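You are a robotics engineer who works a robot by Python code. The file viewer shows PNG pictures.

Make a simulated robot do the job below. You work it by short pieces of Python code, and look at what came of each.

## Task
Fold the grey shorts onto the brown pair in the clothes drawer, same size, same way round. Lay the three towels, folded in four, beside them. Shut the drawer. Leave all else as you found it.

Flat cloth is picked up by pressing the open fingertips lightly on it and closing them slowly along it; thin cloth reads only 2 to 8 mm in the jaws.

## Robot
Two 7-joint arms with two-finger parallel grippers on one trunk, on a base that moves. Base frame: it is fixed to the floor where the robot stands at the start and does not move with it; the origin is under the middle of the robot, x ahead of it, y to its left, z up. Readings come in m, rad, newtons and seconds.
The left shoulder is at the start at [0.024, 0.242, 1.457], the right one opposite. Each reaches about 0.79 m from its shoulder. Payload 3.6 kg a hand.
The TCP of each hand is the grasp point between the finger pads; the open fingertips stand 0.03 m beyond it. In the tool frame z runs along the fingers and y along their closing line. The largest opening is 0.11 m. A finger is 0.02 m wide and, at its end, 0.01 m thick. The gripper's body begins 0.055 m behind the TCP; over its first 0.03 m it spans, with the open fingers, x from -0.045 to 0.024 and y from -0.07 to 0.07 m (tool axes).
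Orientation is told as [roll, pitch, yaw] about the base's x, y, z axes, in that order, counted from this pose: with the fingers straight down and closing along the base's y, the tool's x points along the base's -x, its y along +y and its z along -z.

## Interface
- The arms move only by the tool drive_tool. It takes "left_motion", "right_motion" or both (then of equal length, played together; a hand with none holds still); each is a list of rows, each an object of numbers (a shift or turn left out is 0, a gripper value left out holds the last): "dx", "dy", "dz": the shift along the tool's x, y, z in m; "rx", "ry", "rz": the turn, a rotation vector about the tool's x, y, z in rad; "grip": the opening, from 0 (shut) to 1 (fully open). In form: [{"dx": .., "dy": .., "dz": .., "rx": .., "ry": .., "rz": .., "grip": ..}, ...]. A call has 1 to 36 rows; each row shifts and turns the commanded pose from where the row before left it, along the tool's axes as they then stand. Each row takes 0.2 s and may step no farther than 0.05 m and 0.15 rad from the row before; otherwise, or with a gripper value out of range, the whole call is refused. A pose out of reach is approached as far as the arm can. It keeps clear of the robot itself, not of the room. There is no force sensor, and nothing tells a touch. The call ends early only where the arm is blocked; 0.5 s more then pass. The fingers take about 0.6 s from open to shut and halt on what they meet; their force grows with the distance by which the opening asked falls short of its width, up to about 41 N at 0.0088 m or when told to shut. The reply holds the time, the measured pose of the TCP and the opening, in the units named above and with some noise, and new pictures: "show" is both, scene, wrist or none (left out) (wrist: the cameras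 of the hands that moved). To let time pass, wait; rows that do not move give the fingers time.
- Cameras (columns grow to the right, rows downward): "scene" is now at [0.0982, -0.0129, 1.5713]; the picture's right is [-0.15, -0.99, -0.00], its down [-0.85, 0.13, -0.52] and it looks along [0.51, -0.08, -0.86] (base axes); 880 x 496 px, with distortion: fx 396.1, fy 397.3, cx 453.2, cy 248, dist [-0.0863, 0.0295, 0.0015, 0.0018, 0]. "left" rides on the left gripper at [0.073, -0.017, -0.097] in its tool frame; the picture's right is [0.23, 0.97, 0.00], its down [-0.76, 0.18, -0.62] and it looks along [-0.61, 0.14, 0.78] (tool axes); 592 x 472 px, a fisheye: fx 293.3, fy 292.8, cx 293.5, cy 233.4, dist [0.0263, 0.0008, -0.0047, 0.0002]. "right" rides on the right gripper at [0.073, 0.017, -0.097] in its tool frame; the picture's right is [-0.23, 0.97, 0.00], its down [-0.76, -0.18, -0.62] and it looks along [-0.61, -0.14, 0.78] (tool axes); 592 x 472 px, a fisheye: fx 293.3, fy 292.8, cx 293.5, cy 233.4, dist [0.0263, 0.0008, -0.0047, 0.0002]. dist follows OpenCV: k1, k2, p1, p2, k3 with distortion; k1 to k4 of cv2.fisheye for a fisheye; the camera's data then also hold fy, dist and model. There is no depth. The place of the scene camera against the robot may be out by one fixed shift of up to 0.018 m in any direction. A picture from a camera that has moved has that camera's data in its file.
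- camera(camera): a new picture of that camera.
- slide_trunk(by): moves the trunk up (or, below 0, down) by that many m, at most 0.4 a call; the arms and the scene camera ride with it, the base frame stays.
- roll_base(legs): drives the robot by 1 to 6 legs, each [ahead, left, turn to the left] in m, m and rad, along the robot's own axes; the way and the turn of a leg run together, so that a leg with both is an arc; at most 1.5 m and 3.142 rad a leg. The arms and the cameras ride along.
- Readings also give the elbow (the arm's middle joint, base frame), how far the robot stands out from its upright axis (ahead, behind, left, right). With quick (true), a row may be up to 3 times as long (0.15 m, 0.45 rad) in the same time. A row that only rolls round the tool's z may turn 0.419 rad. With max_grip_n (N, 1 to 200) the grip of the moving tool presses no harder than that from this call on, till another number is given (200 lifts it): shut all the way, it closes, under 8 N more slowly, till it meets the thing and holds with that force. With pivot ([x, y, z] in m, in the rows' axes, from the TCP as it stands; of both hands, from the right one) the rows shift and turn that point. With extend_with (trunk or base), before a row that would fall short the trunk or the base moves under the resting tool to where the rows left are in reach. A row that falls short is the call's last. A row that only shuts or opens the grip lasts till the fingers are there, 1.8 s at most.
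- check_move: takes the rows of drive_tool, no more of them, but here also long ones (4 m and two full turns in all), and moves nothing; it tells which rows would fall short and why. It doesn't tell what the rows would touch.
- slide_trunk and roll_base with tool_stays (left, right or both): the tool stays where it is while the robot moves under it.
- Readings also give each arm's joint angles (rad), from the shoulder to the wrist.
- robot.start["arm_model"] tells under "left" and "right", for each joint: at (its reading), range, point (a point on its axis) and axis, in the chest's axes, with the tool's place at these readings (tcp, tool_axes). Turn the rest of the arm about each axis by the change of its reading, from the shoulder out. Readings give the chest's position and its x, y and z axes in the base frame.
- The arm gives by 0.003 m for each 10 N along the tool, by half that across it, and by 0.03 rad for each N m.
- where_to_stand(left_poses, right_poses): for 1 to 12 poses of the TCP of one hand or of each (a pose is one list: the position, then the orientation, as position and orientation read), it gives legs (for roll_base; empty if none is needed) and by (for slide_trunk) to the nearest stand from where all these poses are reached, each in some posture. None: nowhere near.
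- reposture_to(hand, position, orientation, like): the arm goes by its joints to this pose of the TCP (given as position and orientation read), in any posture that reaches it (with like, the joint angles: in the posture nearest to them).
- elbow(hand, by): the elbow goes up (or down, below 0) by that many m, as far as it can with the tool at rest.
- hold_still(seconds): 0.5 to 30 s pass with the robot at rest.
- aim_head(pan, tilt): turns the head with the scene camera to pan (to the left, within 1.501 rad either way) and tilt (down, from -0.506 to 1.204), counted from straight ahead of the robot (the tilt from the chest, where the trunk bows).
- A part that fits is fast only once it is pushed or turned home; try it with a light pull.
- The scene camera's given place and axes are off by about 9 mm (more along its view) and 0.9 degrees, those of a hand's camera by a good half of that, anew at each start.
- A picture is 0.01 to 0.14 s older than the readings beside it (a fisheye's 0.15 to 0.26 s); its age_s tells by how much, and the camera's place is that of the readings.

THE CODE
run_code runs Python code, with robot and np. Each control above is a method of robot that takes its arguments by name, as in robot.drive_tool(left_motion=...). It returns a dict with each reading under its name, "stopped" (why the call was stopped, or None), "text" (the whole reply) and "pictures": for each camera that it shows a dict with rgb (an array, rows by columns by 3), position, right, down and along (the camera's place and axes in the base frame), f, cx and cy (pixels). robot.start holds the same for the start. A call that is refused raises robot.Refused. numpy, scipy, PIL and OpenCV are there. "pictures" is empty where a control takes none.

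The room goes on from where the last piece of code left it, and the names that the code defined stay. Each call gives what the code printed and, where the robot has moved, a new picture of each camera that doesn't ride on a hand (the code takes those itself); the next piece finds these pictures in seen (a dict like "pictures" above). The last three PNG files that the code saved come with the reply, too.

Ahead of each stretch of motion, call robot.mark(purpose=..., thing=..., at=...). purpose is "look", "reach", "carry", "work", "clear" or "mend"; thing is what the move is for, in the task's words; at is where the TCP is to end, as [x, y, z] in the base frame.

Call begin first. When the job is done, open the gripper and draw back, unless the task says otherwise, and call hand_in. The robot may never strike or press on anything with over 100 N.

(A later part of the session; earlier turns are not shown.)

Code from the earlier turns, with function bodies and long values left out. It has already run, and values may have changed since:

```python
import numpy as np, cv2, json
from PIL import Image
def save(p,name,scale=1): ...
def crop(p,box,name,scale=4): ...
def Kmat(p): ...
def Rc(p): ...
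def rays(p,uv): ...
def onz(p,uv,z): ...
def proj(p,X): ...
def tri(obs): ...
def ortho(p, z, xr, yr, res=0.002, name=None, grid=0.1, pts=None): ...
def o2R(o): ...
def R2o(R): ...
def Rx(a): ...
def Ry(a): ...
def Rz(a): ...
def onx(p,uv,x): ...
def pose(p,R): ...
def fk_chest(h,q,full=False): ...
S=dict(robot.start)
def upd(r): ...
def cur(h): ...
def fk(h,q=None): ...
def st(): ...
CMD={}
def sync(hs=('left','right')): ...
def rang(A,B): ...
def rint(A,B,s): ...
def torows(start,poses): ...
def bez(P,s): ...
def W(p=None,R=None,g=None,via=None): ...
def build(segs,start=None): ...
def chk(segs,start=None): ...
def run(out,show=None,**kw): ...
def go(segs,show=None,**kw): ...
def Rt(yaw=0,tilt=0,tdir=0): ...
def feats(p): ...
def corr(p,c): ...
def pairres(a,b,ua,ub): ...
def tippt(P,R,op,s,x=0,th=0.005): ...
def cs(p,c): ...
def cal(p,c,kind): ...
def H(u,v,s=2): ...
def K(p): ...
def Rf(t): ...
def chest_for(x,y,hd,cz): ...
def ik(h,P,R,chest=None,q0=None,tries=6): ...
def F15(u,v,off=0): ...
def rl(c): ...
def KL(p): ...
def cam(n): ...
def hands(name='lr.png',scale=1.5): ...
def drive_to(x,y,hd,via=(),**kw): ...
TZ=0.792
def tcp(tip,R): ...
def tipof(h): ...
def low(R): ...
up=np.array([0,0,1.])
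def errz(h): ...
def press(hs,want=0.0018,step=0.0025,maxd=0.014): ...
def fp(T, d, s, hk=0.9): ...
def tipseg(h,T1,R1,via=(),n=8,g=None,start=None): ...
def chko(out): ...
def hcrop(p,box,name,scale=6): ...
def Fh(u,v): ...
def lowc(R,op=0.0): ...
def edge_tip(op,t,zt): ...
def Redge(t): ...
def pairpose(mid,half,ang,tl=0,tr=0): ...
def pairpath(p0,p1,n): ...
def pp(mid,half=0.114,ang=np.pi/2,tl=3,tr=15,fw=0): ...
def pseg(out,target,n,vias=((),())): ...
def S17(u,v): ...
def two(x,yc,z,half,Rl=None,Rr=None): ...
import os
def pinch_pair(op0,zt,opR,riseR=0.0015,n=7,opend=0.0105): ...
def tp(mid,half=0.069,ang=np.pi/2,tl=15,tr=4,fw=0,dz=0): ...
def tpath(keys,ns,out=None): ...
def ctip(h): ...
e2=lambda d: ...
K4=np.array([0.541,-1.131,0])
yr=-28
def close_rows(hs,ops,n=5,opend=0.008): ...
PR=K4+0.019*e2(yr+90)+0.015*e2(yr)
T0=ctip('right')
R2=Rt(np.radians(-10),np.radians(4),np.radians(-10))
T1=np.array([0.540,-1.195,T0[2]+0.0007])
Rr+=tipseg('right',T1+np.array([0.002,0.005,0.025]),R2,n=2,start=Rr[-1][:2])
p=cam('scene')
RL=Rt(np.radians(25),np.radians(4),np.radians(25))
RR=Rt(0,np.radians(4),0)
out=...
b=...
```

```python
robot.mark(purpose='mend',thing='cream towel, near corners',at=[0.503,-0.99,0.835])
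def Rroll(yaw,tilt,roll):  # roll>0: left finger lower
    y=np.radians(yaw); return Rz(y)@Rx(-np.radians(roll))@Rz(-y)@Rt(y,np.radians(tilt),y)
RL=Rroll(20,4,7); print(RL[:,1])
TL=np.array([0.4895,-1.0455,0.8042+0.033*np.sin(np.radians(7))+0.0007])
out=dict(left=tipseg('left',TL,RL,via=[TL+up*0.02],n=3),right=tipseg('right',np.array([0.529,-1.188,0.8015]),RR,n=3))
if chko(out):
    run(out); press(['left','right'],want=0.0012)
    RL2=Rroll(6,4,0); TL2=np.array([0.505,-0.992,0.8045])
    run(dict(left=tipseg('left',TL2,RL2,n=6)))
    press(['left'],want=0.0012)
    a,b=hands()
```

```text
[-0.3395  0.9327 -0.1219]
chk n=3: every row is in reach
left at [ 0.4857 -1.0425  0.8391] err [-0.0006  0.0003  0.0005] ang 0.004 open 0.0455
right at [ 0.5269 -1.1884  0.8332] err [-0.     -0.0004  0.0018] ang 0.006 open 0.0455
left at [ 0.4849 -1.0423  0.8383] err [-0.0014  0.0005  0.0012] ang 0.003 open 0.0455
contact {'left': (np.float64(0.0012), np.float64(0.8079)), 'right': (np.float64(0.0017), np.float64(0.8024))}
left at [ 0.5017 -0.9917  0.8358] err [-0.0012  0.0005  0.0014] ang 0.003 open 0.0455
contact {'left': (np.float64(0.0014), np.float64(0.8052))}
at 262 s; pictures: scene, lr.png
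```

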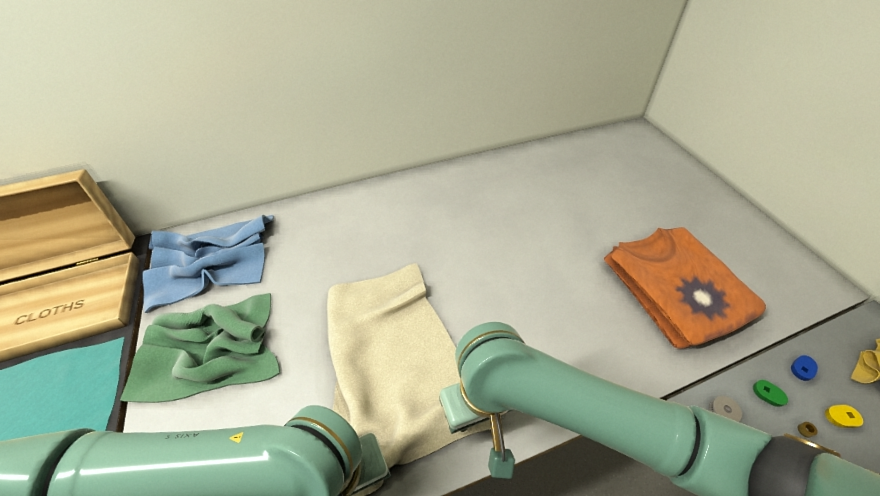

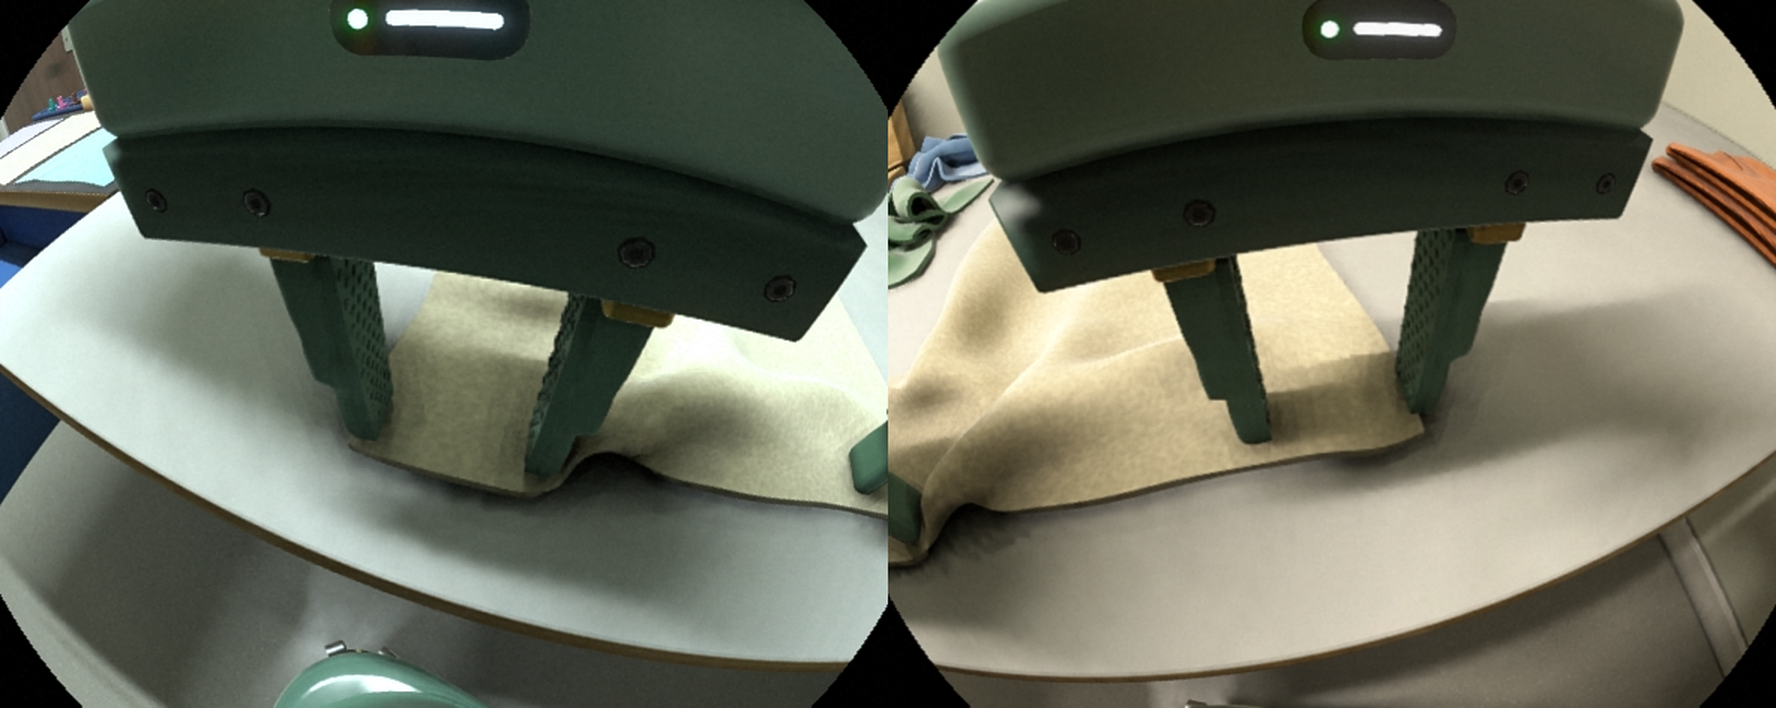

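```python
def close_shift(ops,shifts,n=7,opend=0.008):
    out={}
    for h in ops:
        p,R=CMD[h]; o=ops[h]; s=np.array(shifts[h],float)
        out[h]=[(p+s*i/n,R,(o+(opend-o)*i/n)/0.11) for i in range(1,n+1)]+[(p+s,R,0.0)]
    return out
run(close_shift(dict(left=0.046,right=0.046),dict(left=[0.002,-0.015,0],right=[0,0.015,0])))
a,b=hands()
```

```text
left at [ 0.5039 -1.007   0.8358] err [-0.001   0.0002  0.0014] ang 0.003 open 0.0041
right at [ 0.5268 -1.1742  0.8335] err [-0.0001 -0.0012  0.0021] ang 0.005 open 0.0044
at 265 s; pictures: scene, lr.png
```

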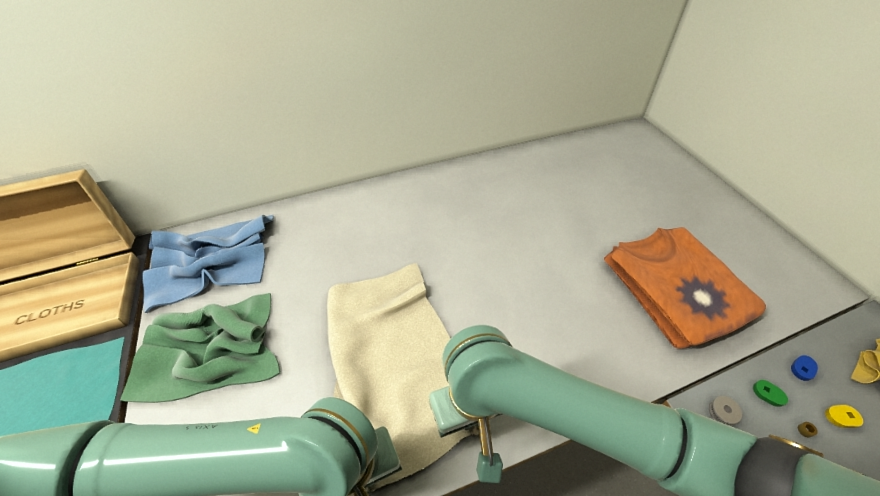

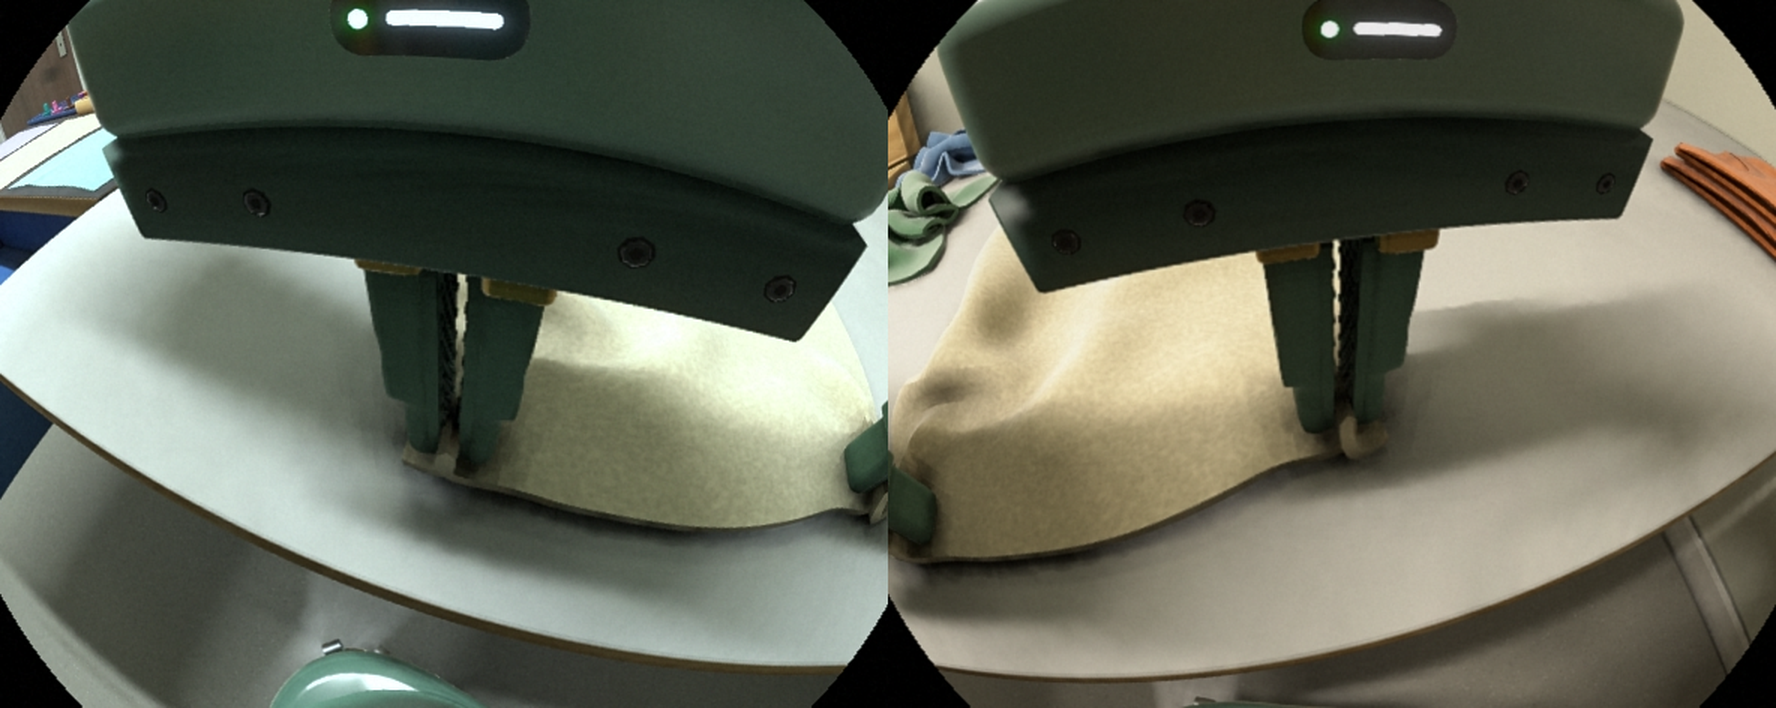

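```python
robot.mark(purpose='work',thing='cream towel, first fold',at=[0.52,-1.09,1.19])
RT=Rt(0,np.radians(5),0); YC=-1.085
out=pseg({},two(0.52,YC,1.165,0.087),11,([np.array([0.53,YC+0.087,0.9])],[np.array([0.53,YC-0.087,0.9])]))
if chko(out):
    run(out); robot.hold_still(seconds=0.5); a,b=hands(); p=cam('scene'); save(p,'s.png',1.5)
```

```text
chk n=11: left hand would fall short: row 8, 9, 10, 11 (row 8: the arm would meet the robot's body; short by 0.031 m and 0.0 rad; another posture of the arm reaches the last pose; with extend_with the robot looks for a place from which the rows are in reach)
at 265 s; pictures: scene
```

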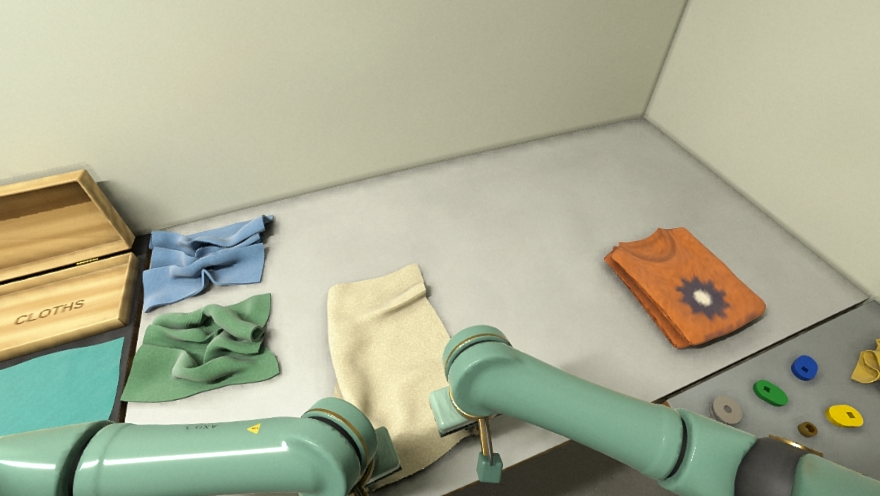

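```python
for X in (0.56,0.58,0.60):
    out=pseg({},two(X,YC,1.165,0.087),11,([np.array([0.56,YC+0.087,0.9])],[np.array([0.56,YC-0.087,0.9])]))
    if chko(out):
        robot.mark(purpose='work',thing='cream towel, first fold',at=[X,YC,1.195])
        run(out); robot.hold_still(seconds=0.5); a,b=hands(); p=cam('scene'); save(p,'s.png',1.5); break
```

```text
chk n=11: every row is in reach
left at [ 0.5558 -0.9989  1.197 ] err [-0.0016 -0.0009  0.0021] ang 0.007 open 0.0041
right at [ 0.5563 -1.1729  1.1956] err [-0.0011 -0.0009  0.0007] ang 0.003 open 0.0044
at 269 s; pictures: scene, lr.png, s.png
```

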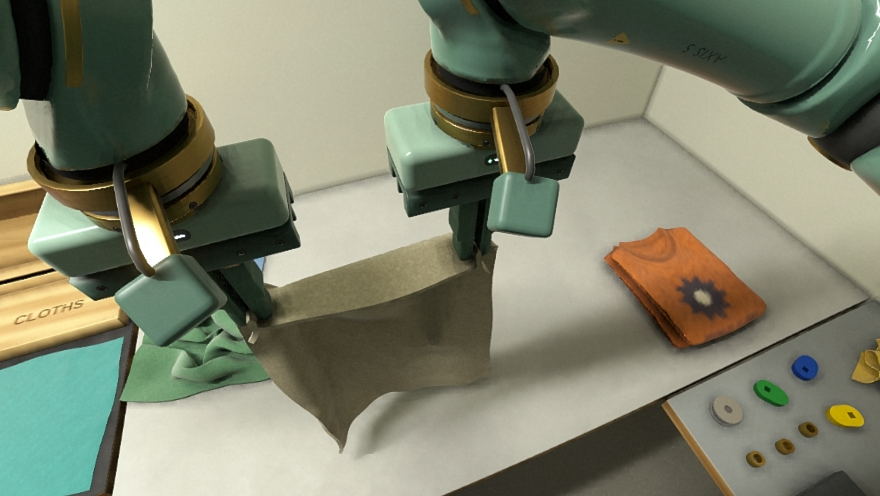

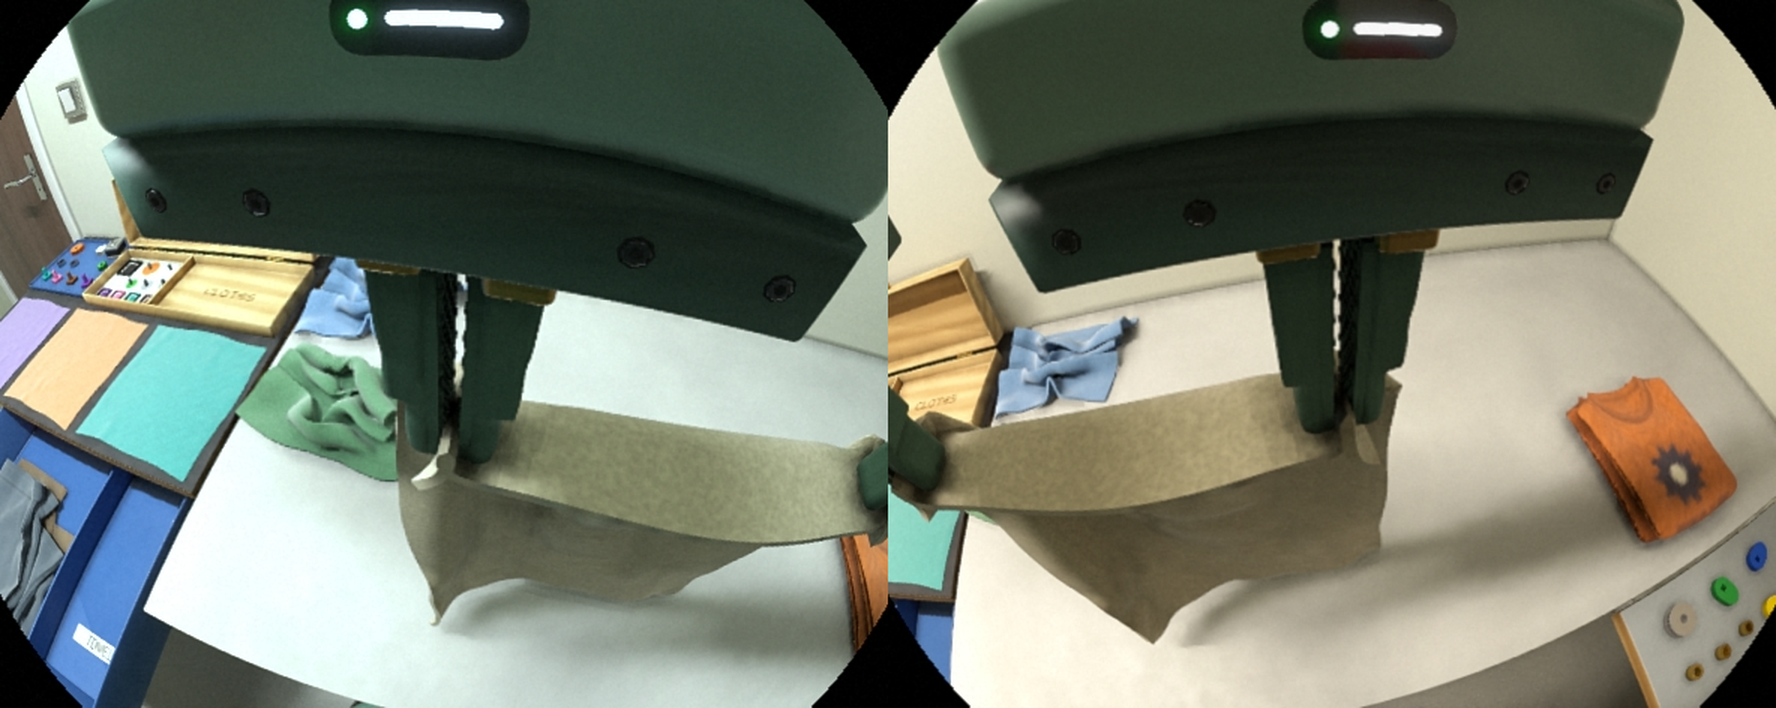

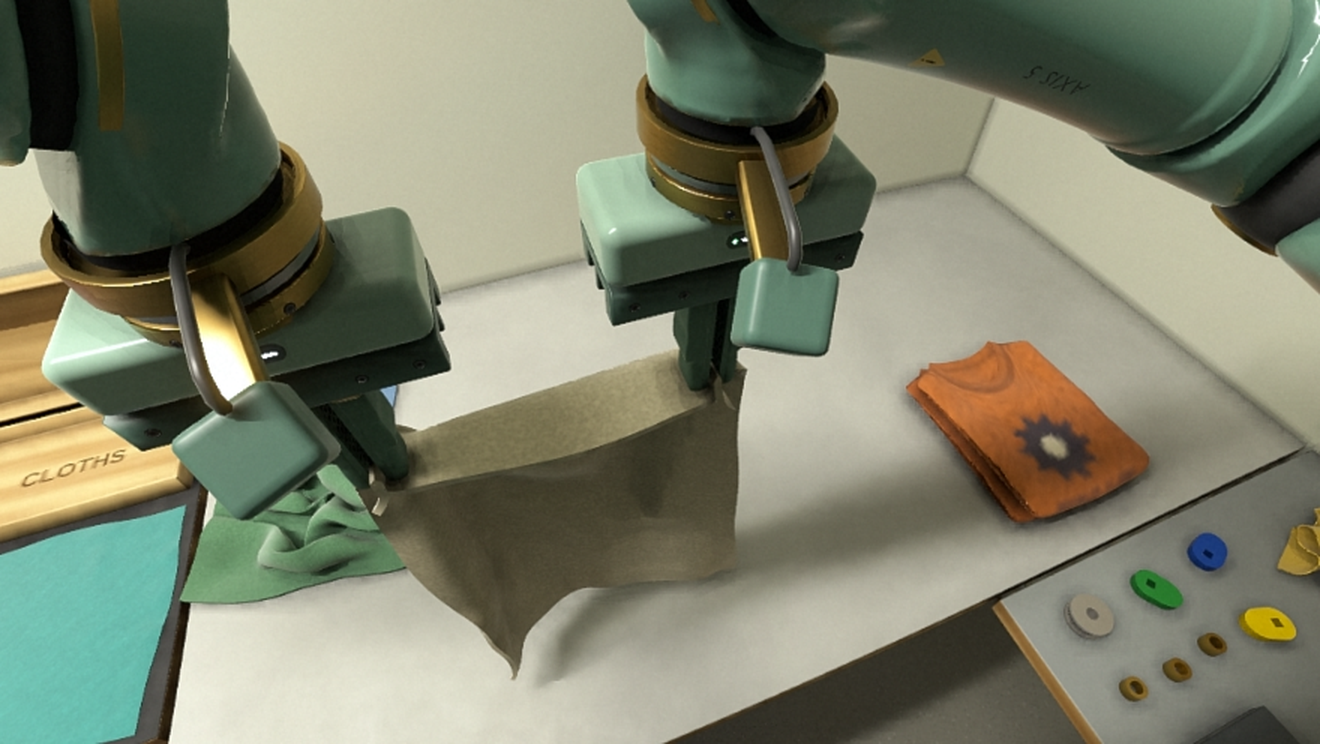

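```python
print(tri([(p,(515/1.5,680/1.5)),(a,F15(437,625)),(b,F15(1155,643,888))]))
print(tri([(p,(735/1.5,570/1.5)),(b,F15(1380,547,888))]))
print(tri([(p,(590/1.5,588/1.5)),(a,F15(525,578)),(b,F15(1228,581,888))]))
```

```text
(array([ 0.5382, -0.9968,  0.8626]), [array([-2.6, -6.4]), array([ 2.5, -2.4]), array([-3.3, -2.8])])
(array([ 0.6779, -1.2748,  0.5723]), [array([-6.4, -5.6]), array([-5. , -5.3])])
(array([ 0.6007, -1.0731,  0.8489]), [array([-6.1, -3.7]), array([-0.2, -4.6]), array([-3.8, -0.1])])
at 269 s; pictures: none, as the robot has not moved
```

```python
robot.mark(purpose='work',thing='cream towel, first fold',at=[0.735,YC,0.965])
out=pseg({},two(0.555,YC,1.115,0.087),3,([np.array([0.545,YC+0.087,1.135])],[np.array([0.545,YC-0.087,1.135])]))
pseg(out,two(0.74,YC,0.937,0.087),10)
if chko(out):
    run(out); a,b=hands(); p=cam('scene')
    ortho(p,TZ+0.003,(0.48,0.84),(-1.30,-0.88),0.0005,'o.png',0.05)
```

```text
chk n=13: every row is in reach
left at [ 0.7378 -0.9989  0.9692] err [ 0.0004 -0.0009  0.0023] ang 0.002 open 0.0041
right at [ 0.7376 -1.1723  0.9674] err [ 0.0002 -0.0003  0.0005] ang 0.005 open 0.0044
at 272 s; pictures: scene, lr.png, o.png
```

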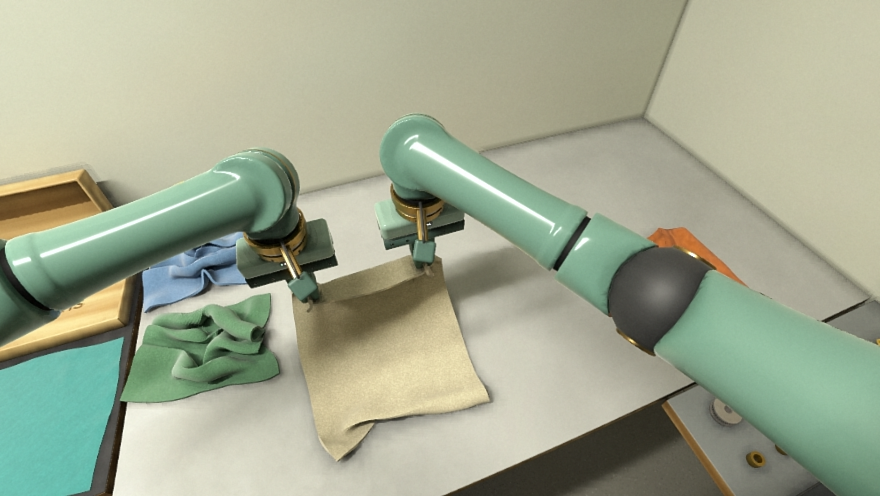

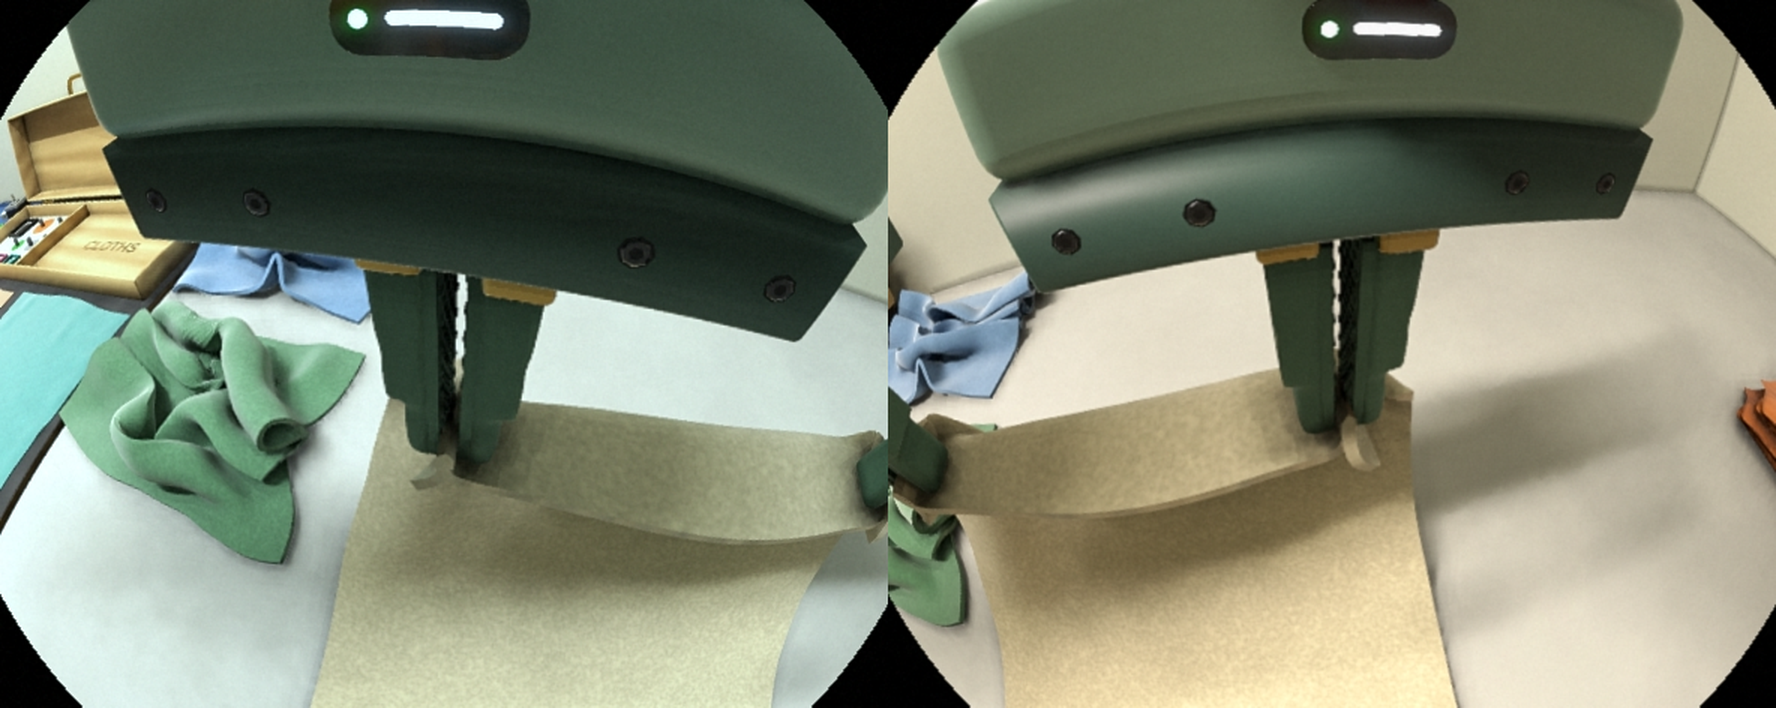

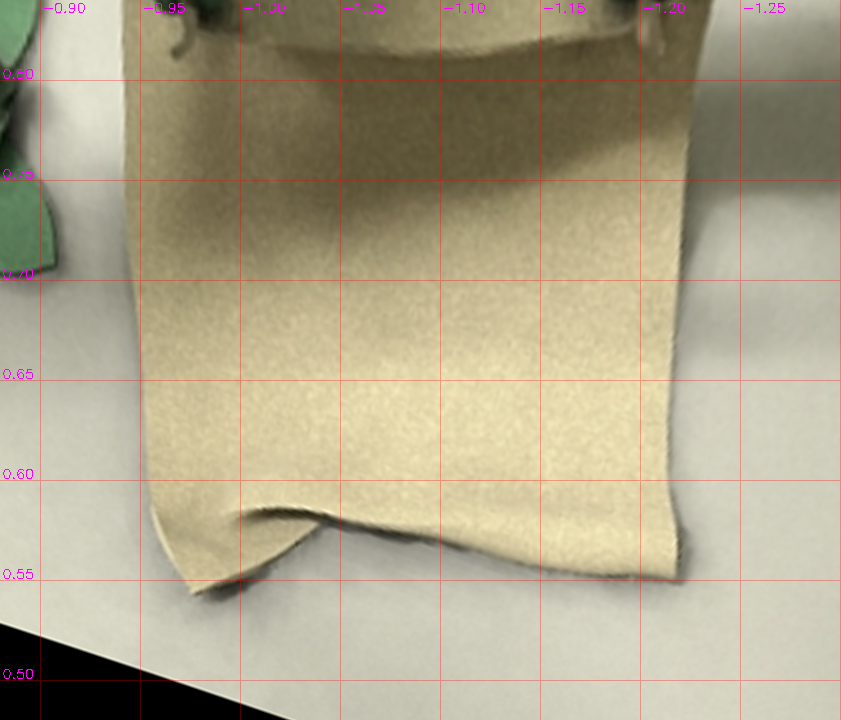

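```python
robot.mark(purpose='mend',thing='cream towel, tucked hem',at=[0.80,YC,0.96])
R25=Rt(0,np.radians(20),0)
out=pseg({},two(0.825,YC,0.925,0.087,R25,R25),5)
if chko(out):
    run(out); p=cam('scene')
    ortho(p,TZ+0.003,(0.48,0.84),(-1.30,-0.88),0.0005,'o.png',0.05)
```

```text
chk n=5: every row is in reach
left at [ 0.8148 -0.9986  0.954 ] err [ 0.0001 -0.0006  0.0008] ang 0.005 open 0.0041
right at [ 0.8152 -1.1717  0.9544] err [0.0005 0.0003 0.0012] ang 0.006 open 0.0044
at 273 s; pictures: scene, o.png
```

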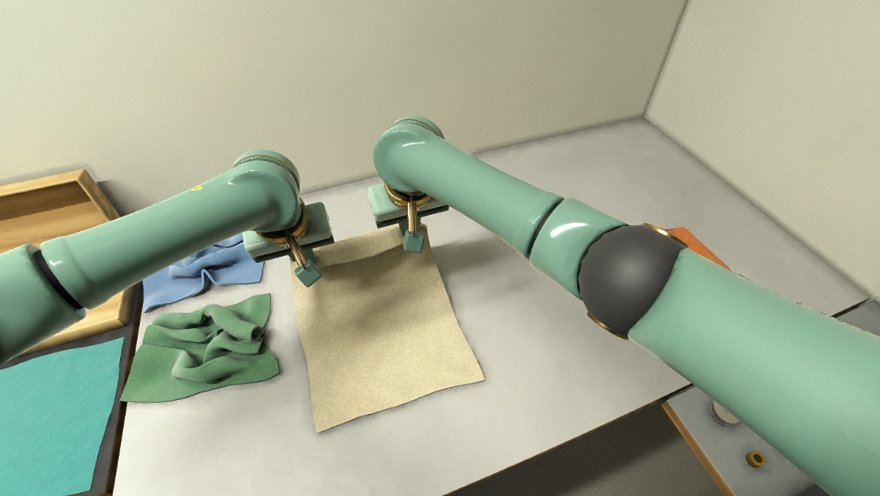

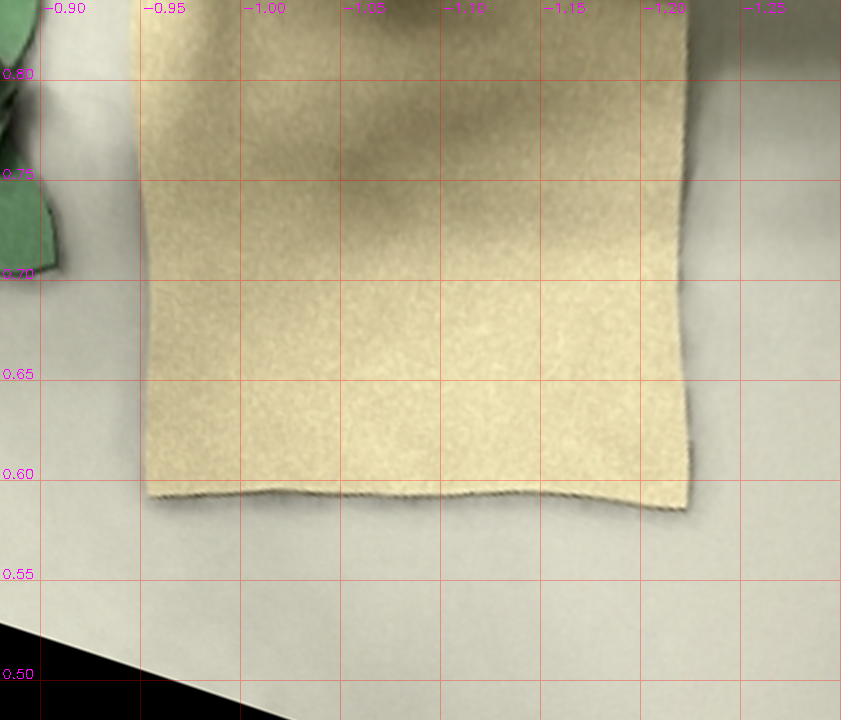

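```python
YC=-1.088
robot.mark(purpose='work',thing='cream towel, first fold',at=[0.625,YC,0.86])
v=lambda s:[np.array([0.72,YC+s*0.087,0.94]),np.array([0.645,YC+s*0.087,0.90])]
out=pseg({},two(0.628,YC,0.832,0.087),11,(v(1),v(-1)))
if chko(out):
    run(out); a,b=hands(); p=cam('scene')
    ortho(p,TZ+0.003,(0.52,0.84),(-1.30,-0.88),0.0005,'o.png',0.05)
```

```text
chk n=11: every row is in reach
left at [ 0.6249 -1.001   0.863 ] err [-0.0005  0.      0.0011] ang 0.002 open 0.0041
right at [ 0.6253 -1.1748  0.863 ] err [-0.0001  0.0002  0.0011] ang 0.009 open 0.0044
at 276 s; pictures: scene, lr.png, o.png
```

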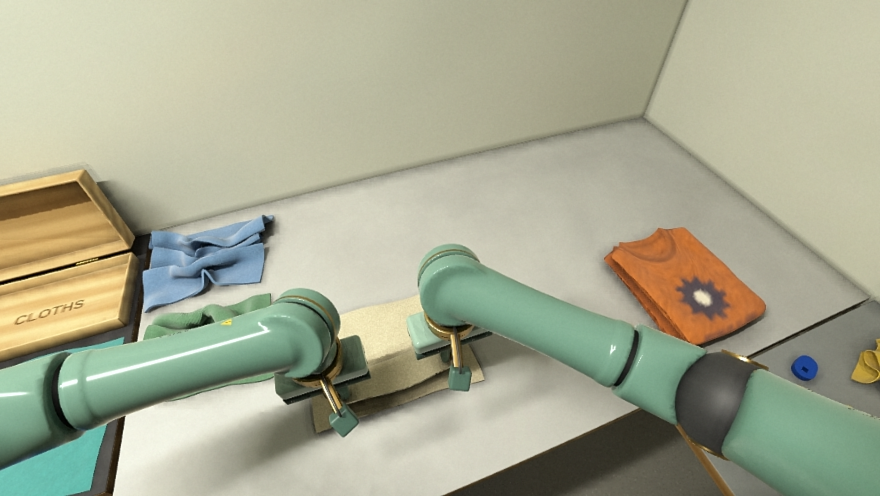

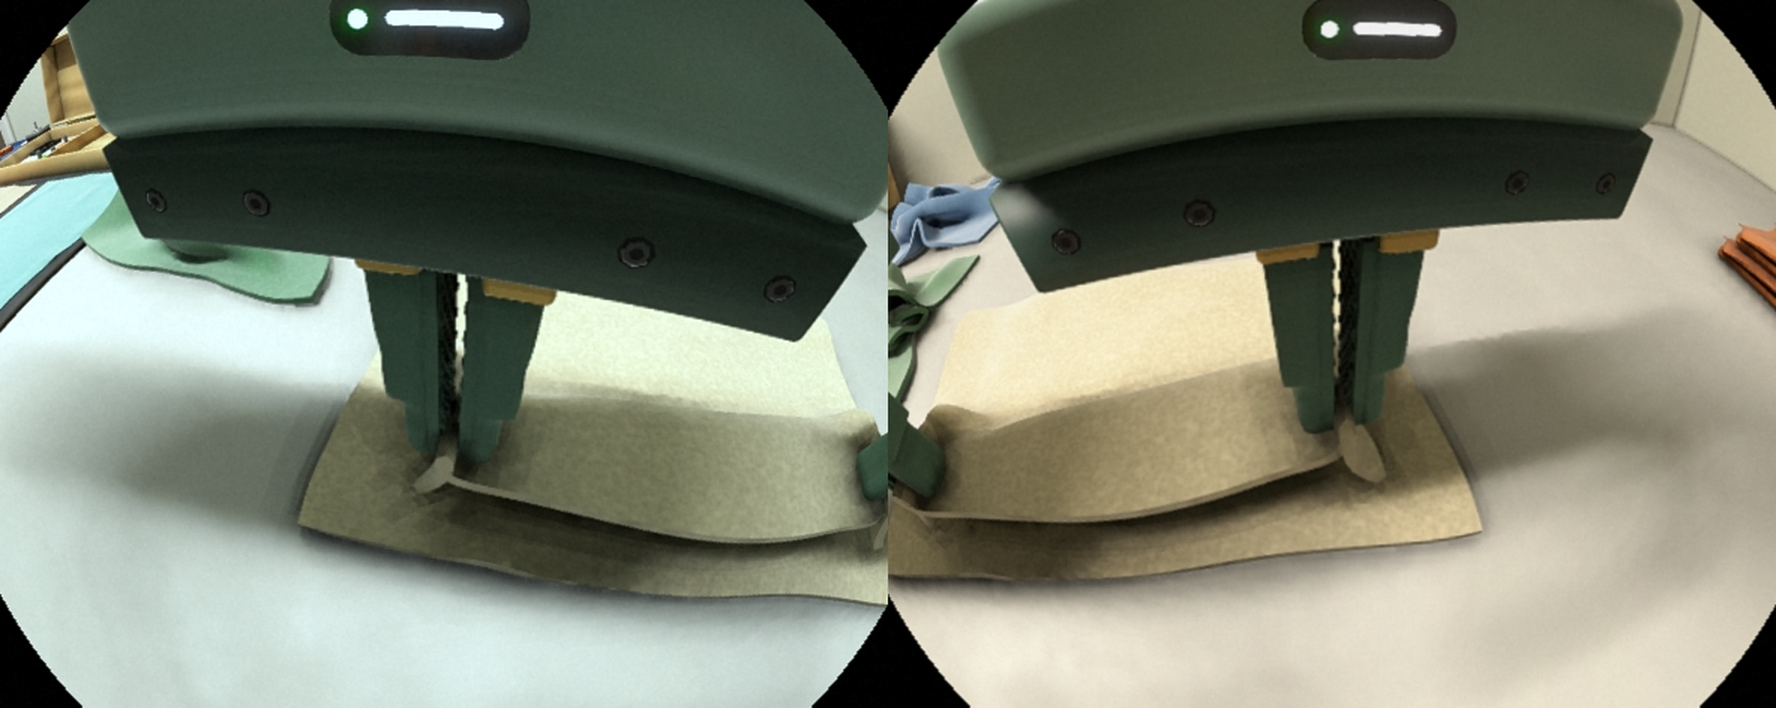

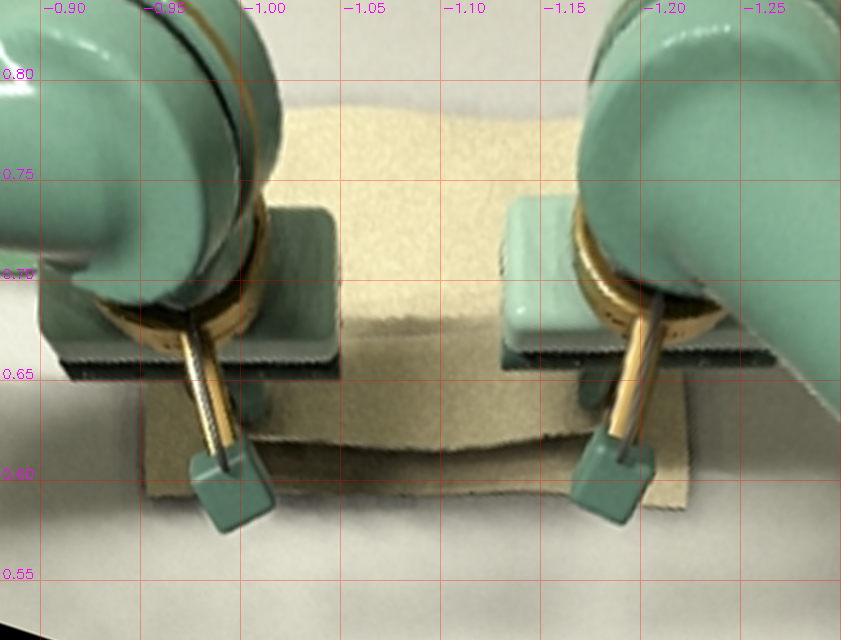

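```python
def strips(cams,zs,xr,yr,res=0.0004,name='o.png',grid=0.01):
    rows=[]
    for z in zs:
        r=[]
        for c in cams:
            ortho(c,z,xr,yr,res,'_t.png',grid); r.append(np.array(Image.open('_t.png')))
        rows.append(np.hstack(r))
    os.remove('_t.png'); Image.fromarray(np.vstack(rows)).save(name)
strips([p,a,b],[0.795,0.82,0.835],(0.57,0.65),(-1.19,-0.99),grid=0.02)
```

```text
at 276 s; pictures: o.png
```

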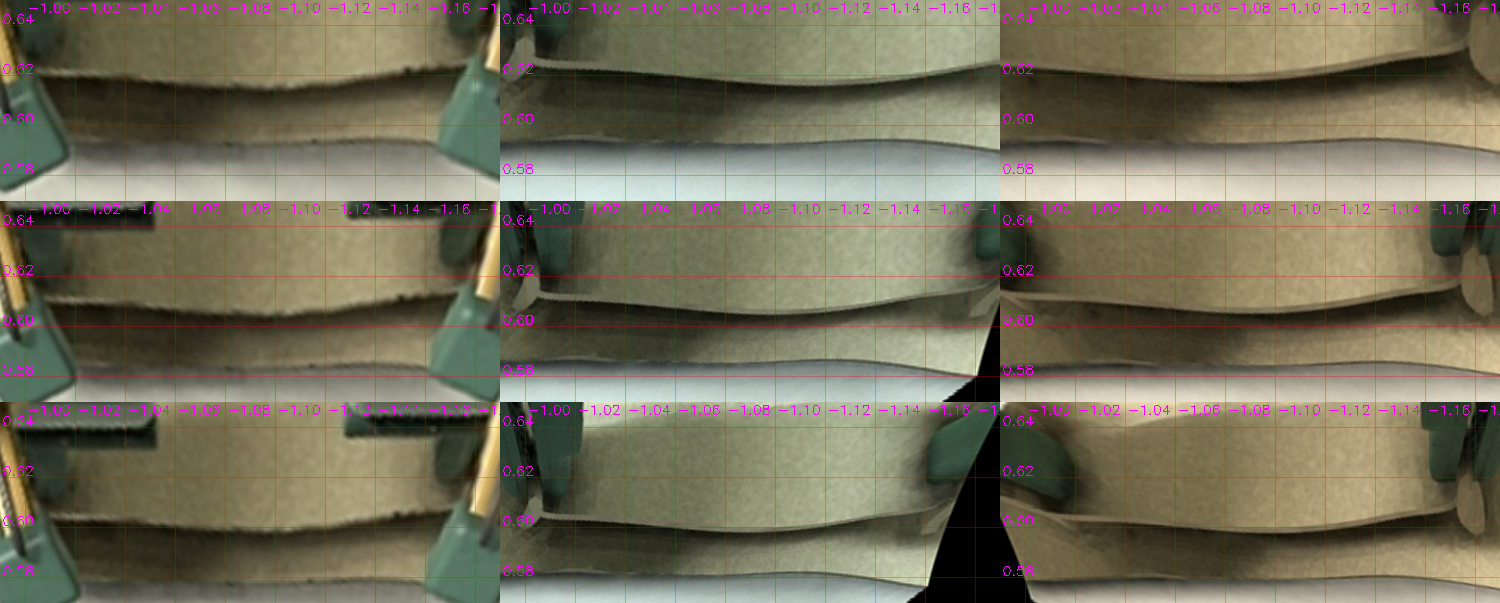

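```python
robot.mark(purpose='work',thing='cream towel, first fold',at=[0.623,YC,0.838])
TLa=np.array([0.626,YC+0.087,0.8088]); TRa=np.array([0.625,YC-0.087,0.8065])
out=pseg({},((TLa,RT),(TRa,RT)),3)
n=6
for h,s in(('left',1),('right',-1)):
    p0,R_=out[h][-1][:2]
    out[h]+=[(p0+np.array([0,s*0.023*i/n,0]),R_,(0.004+0.042*i/n)/0.11) for i in range(1,n+1)]
run(out); a,b=hands()
```

```text
left at [ 0.6233 -0.9786  0.8405] err [-0.0001 -0.0006  0.0018] ang 0.005 open 0.0437
right at [ 0.623  -1.1982  0.8374] err [ 0.0006 -0.0002  0.001 ] ang 0.004 open 0.0459
at 278 s; pictures: scene, lr.png
```

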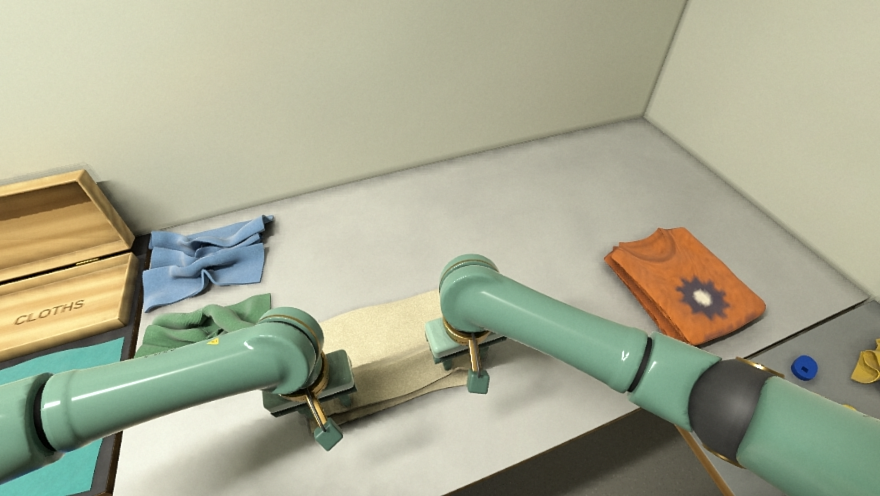

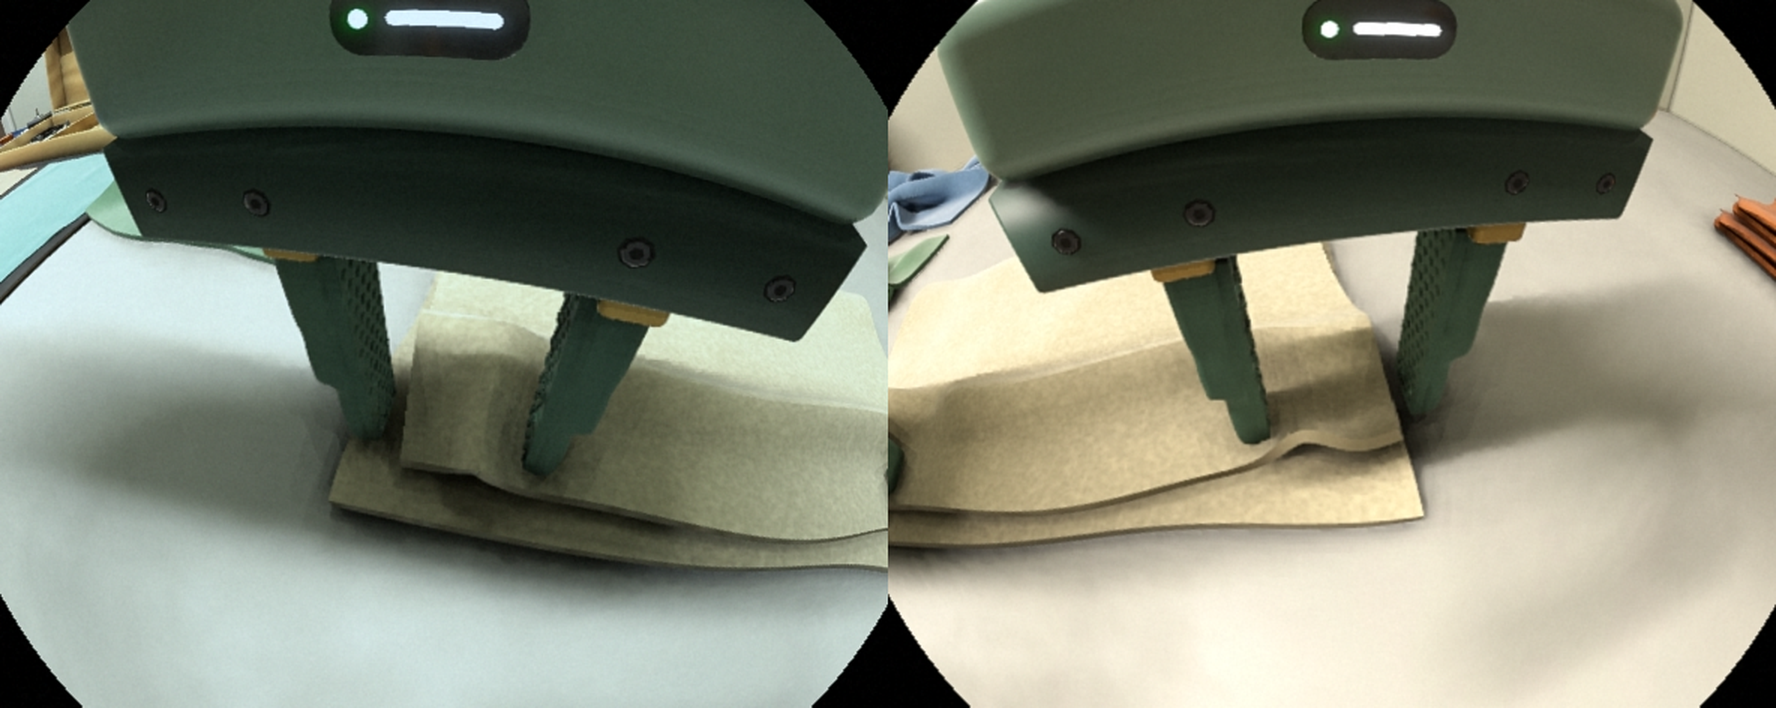

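```python
robot.mark(purpose='reach',thing='cream towel, middle of the strip',at=[0.58,YC,0.87])
out=pseg({},((np.array([0.66,-0.985,0.875]),RT),(np.array([0.60,-1.195,0.875]),Rt(0,np.radians(10),0))),3,([ctip('left')+up*0.04],[ctip('right')+up*0.04]))
run(out); a,b=hands(); p=cam('scene')
strips([p],[0.797],(0.54,0.82),(-1.27,-0.90),res=0.0004,grid=0.02)
strips([a,b],[0.796],(0.55,0.72),(-1.26,-0.92),res=0.0004,grid=0.02,name='o2.png')
```

```text
left at [ 0.6579 -0.9849  0.9061] err [0.0005 0.0001 0.0012] ang 0.004 open 0.0459
right at [ 0.5949 -1.196   0.9052] err [ 0.0001 -0.001   0.0007] ang 0.004 open 0.0455
at 279 s; pictures: scene, lr.png, o.png, o2.png
```

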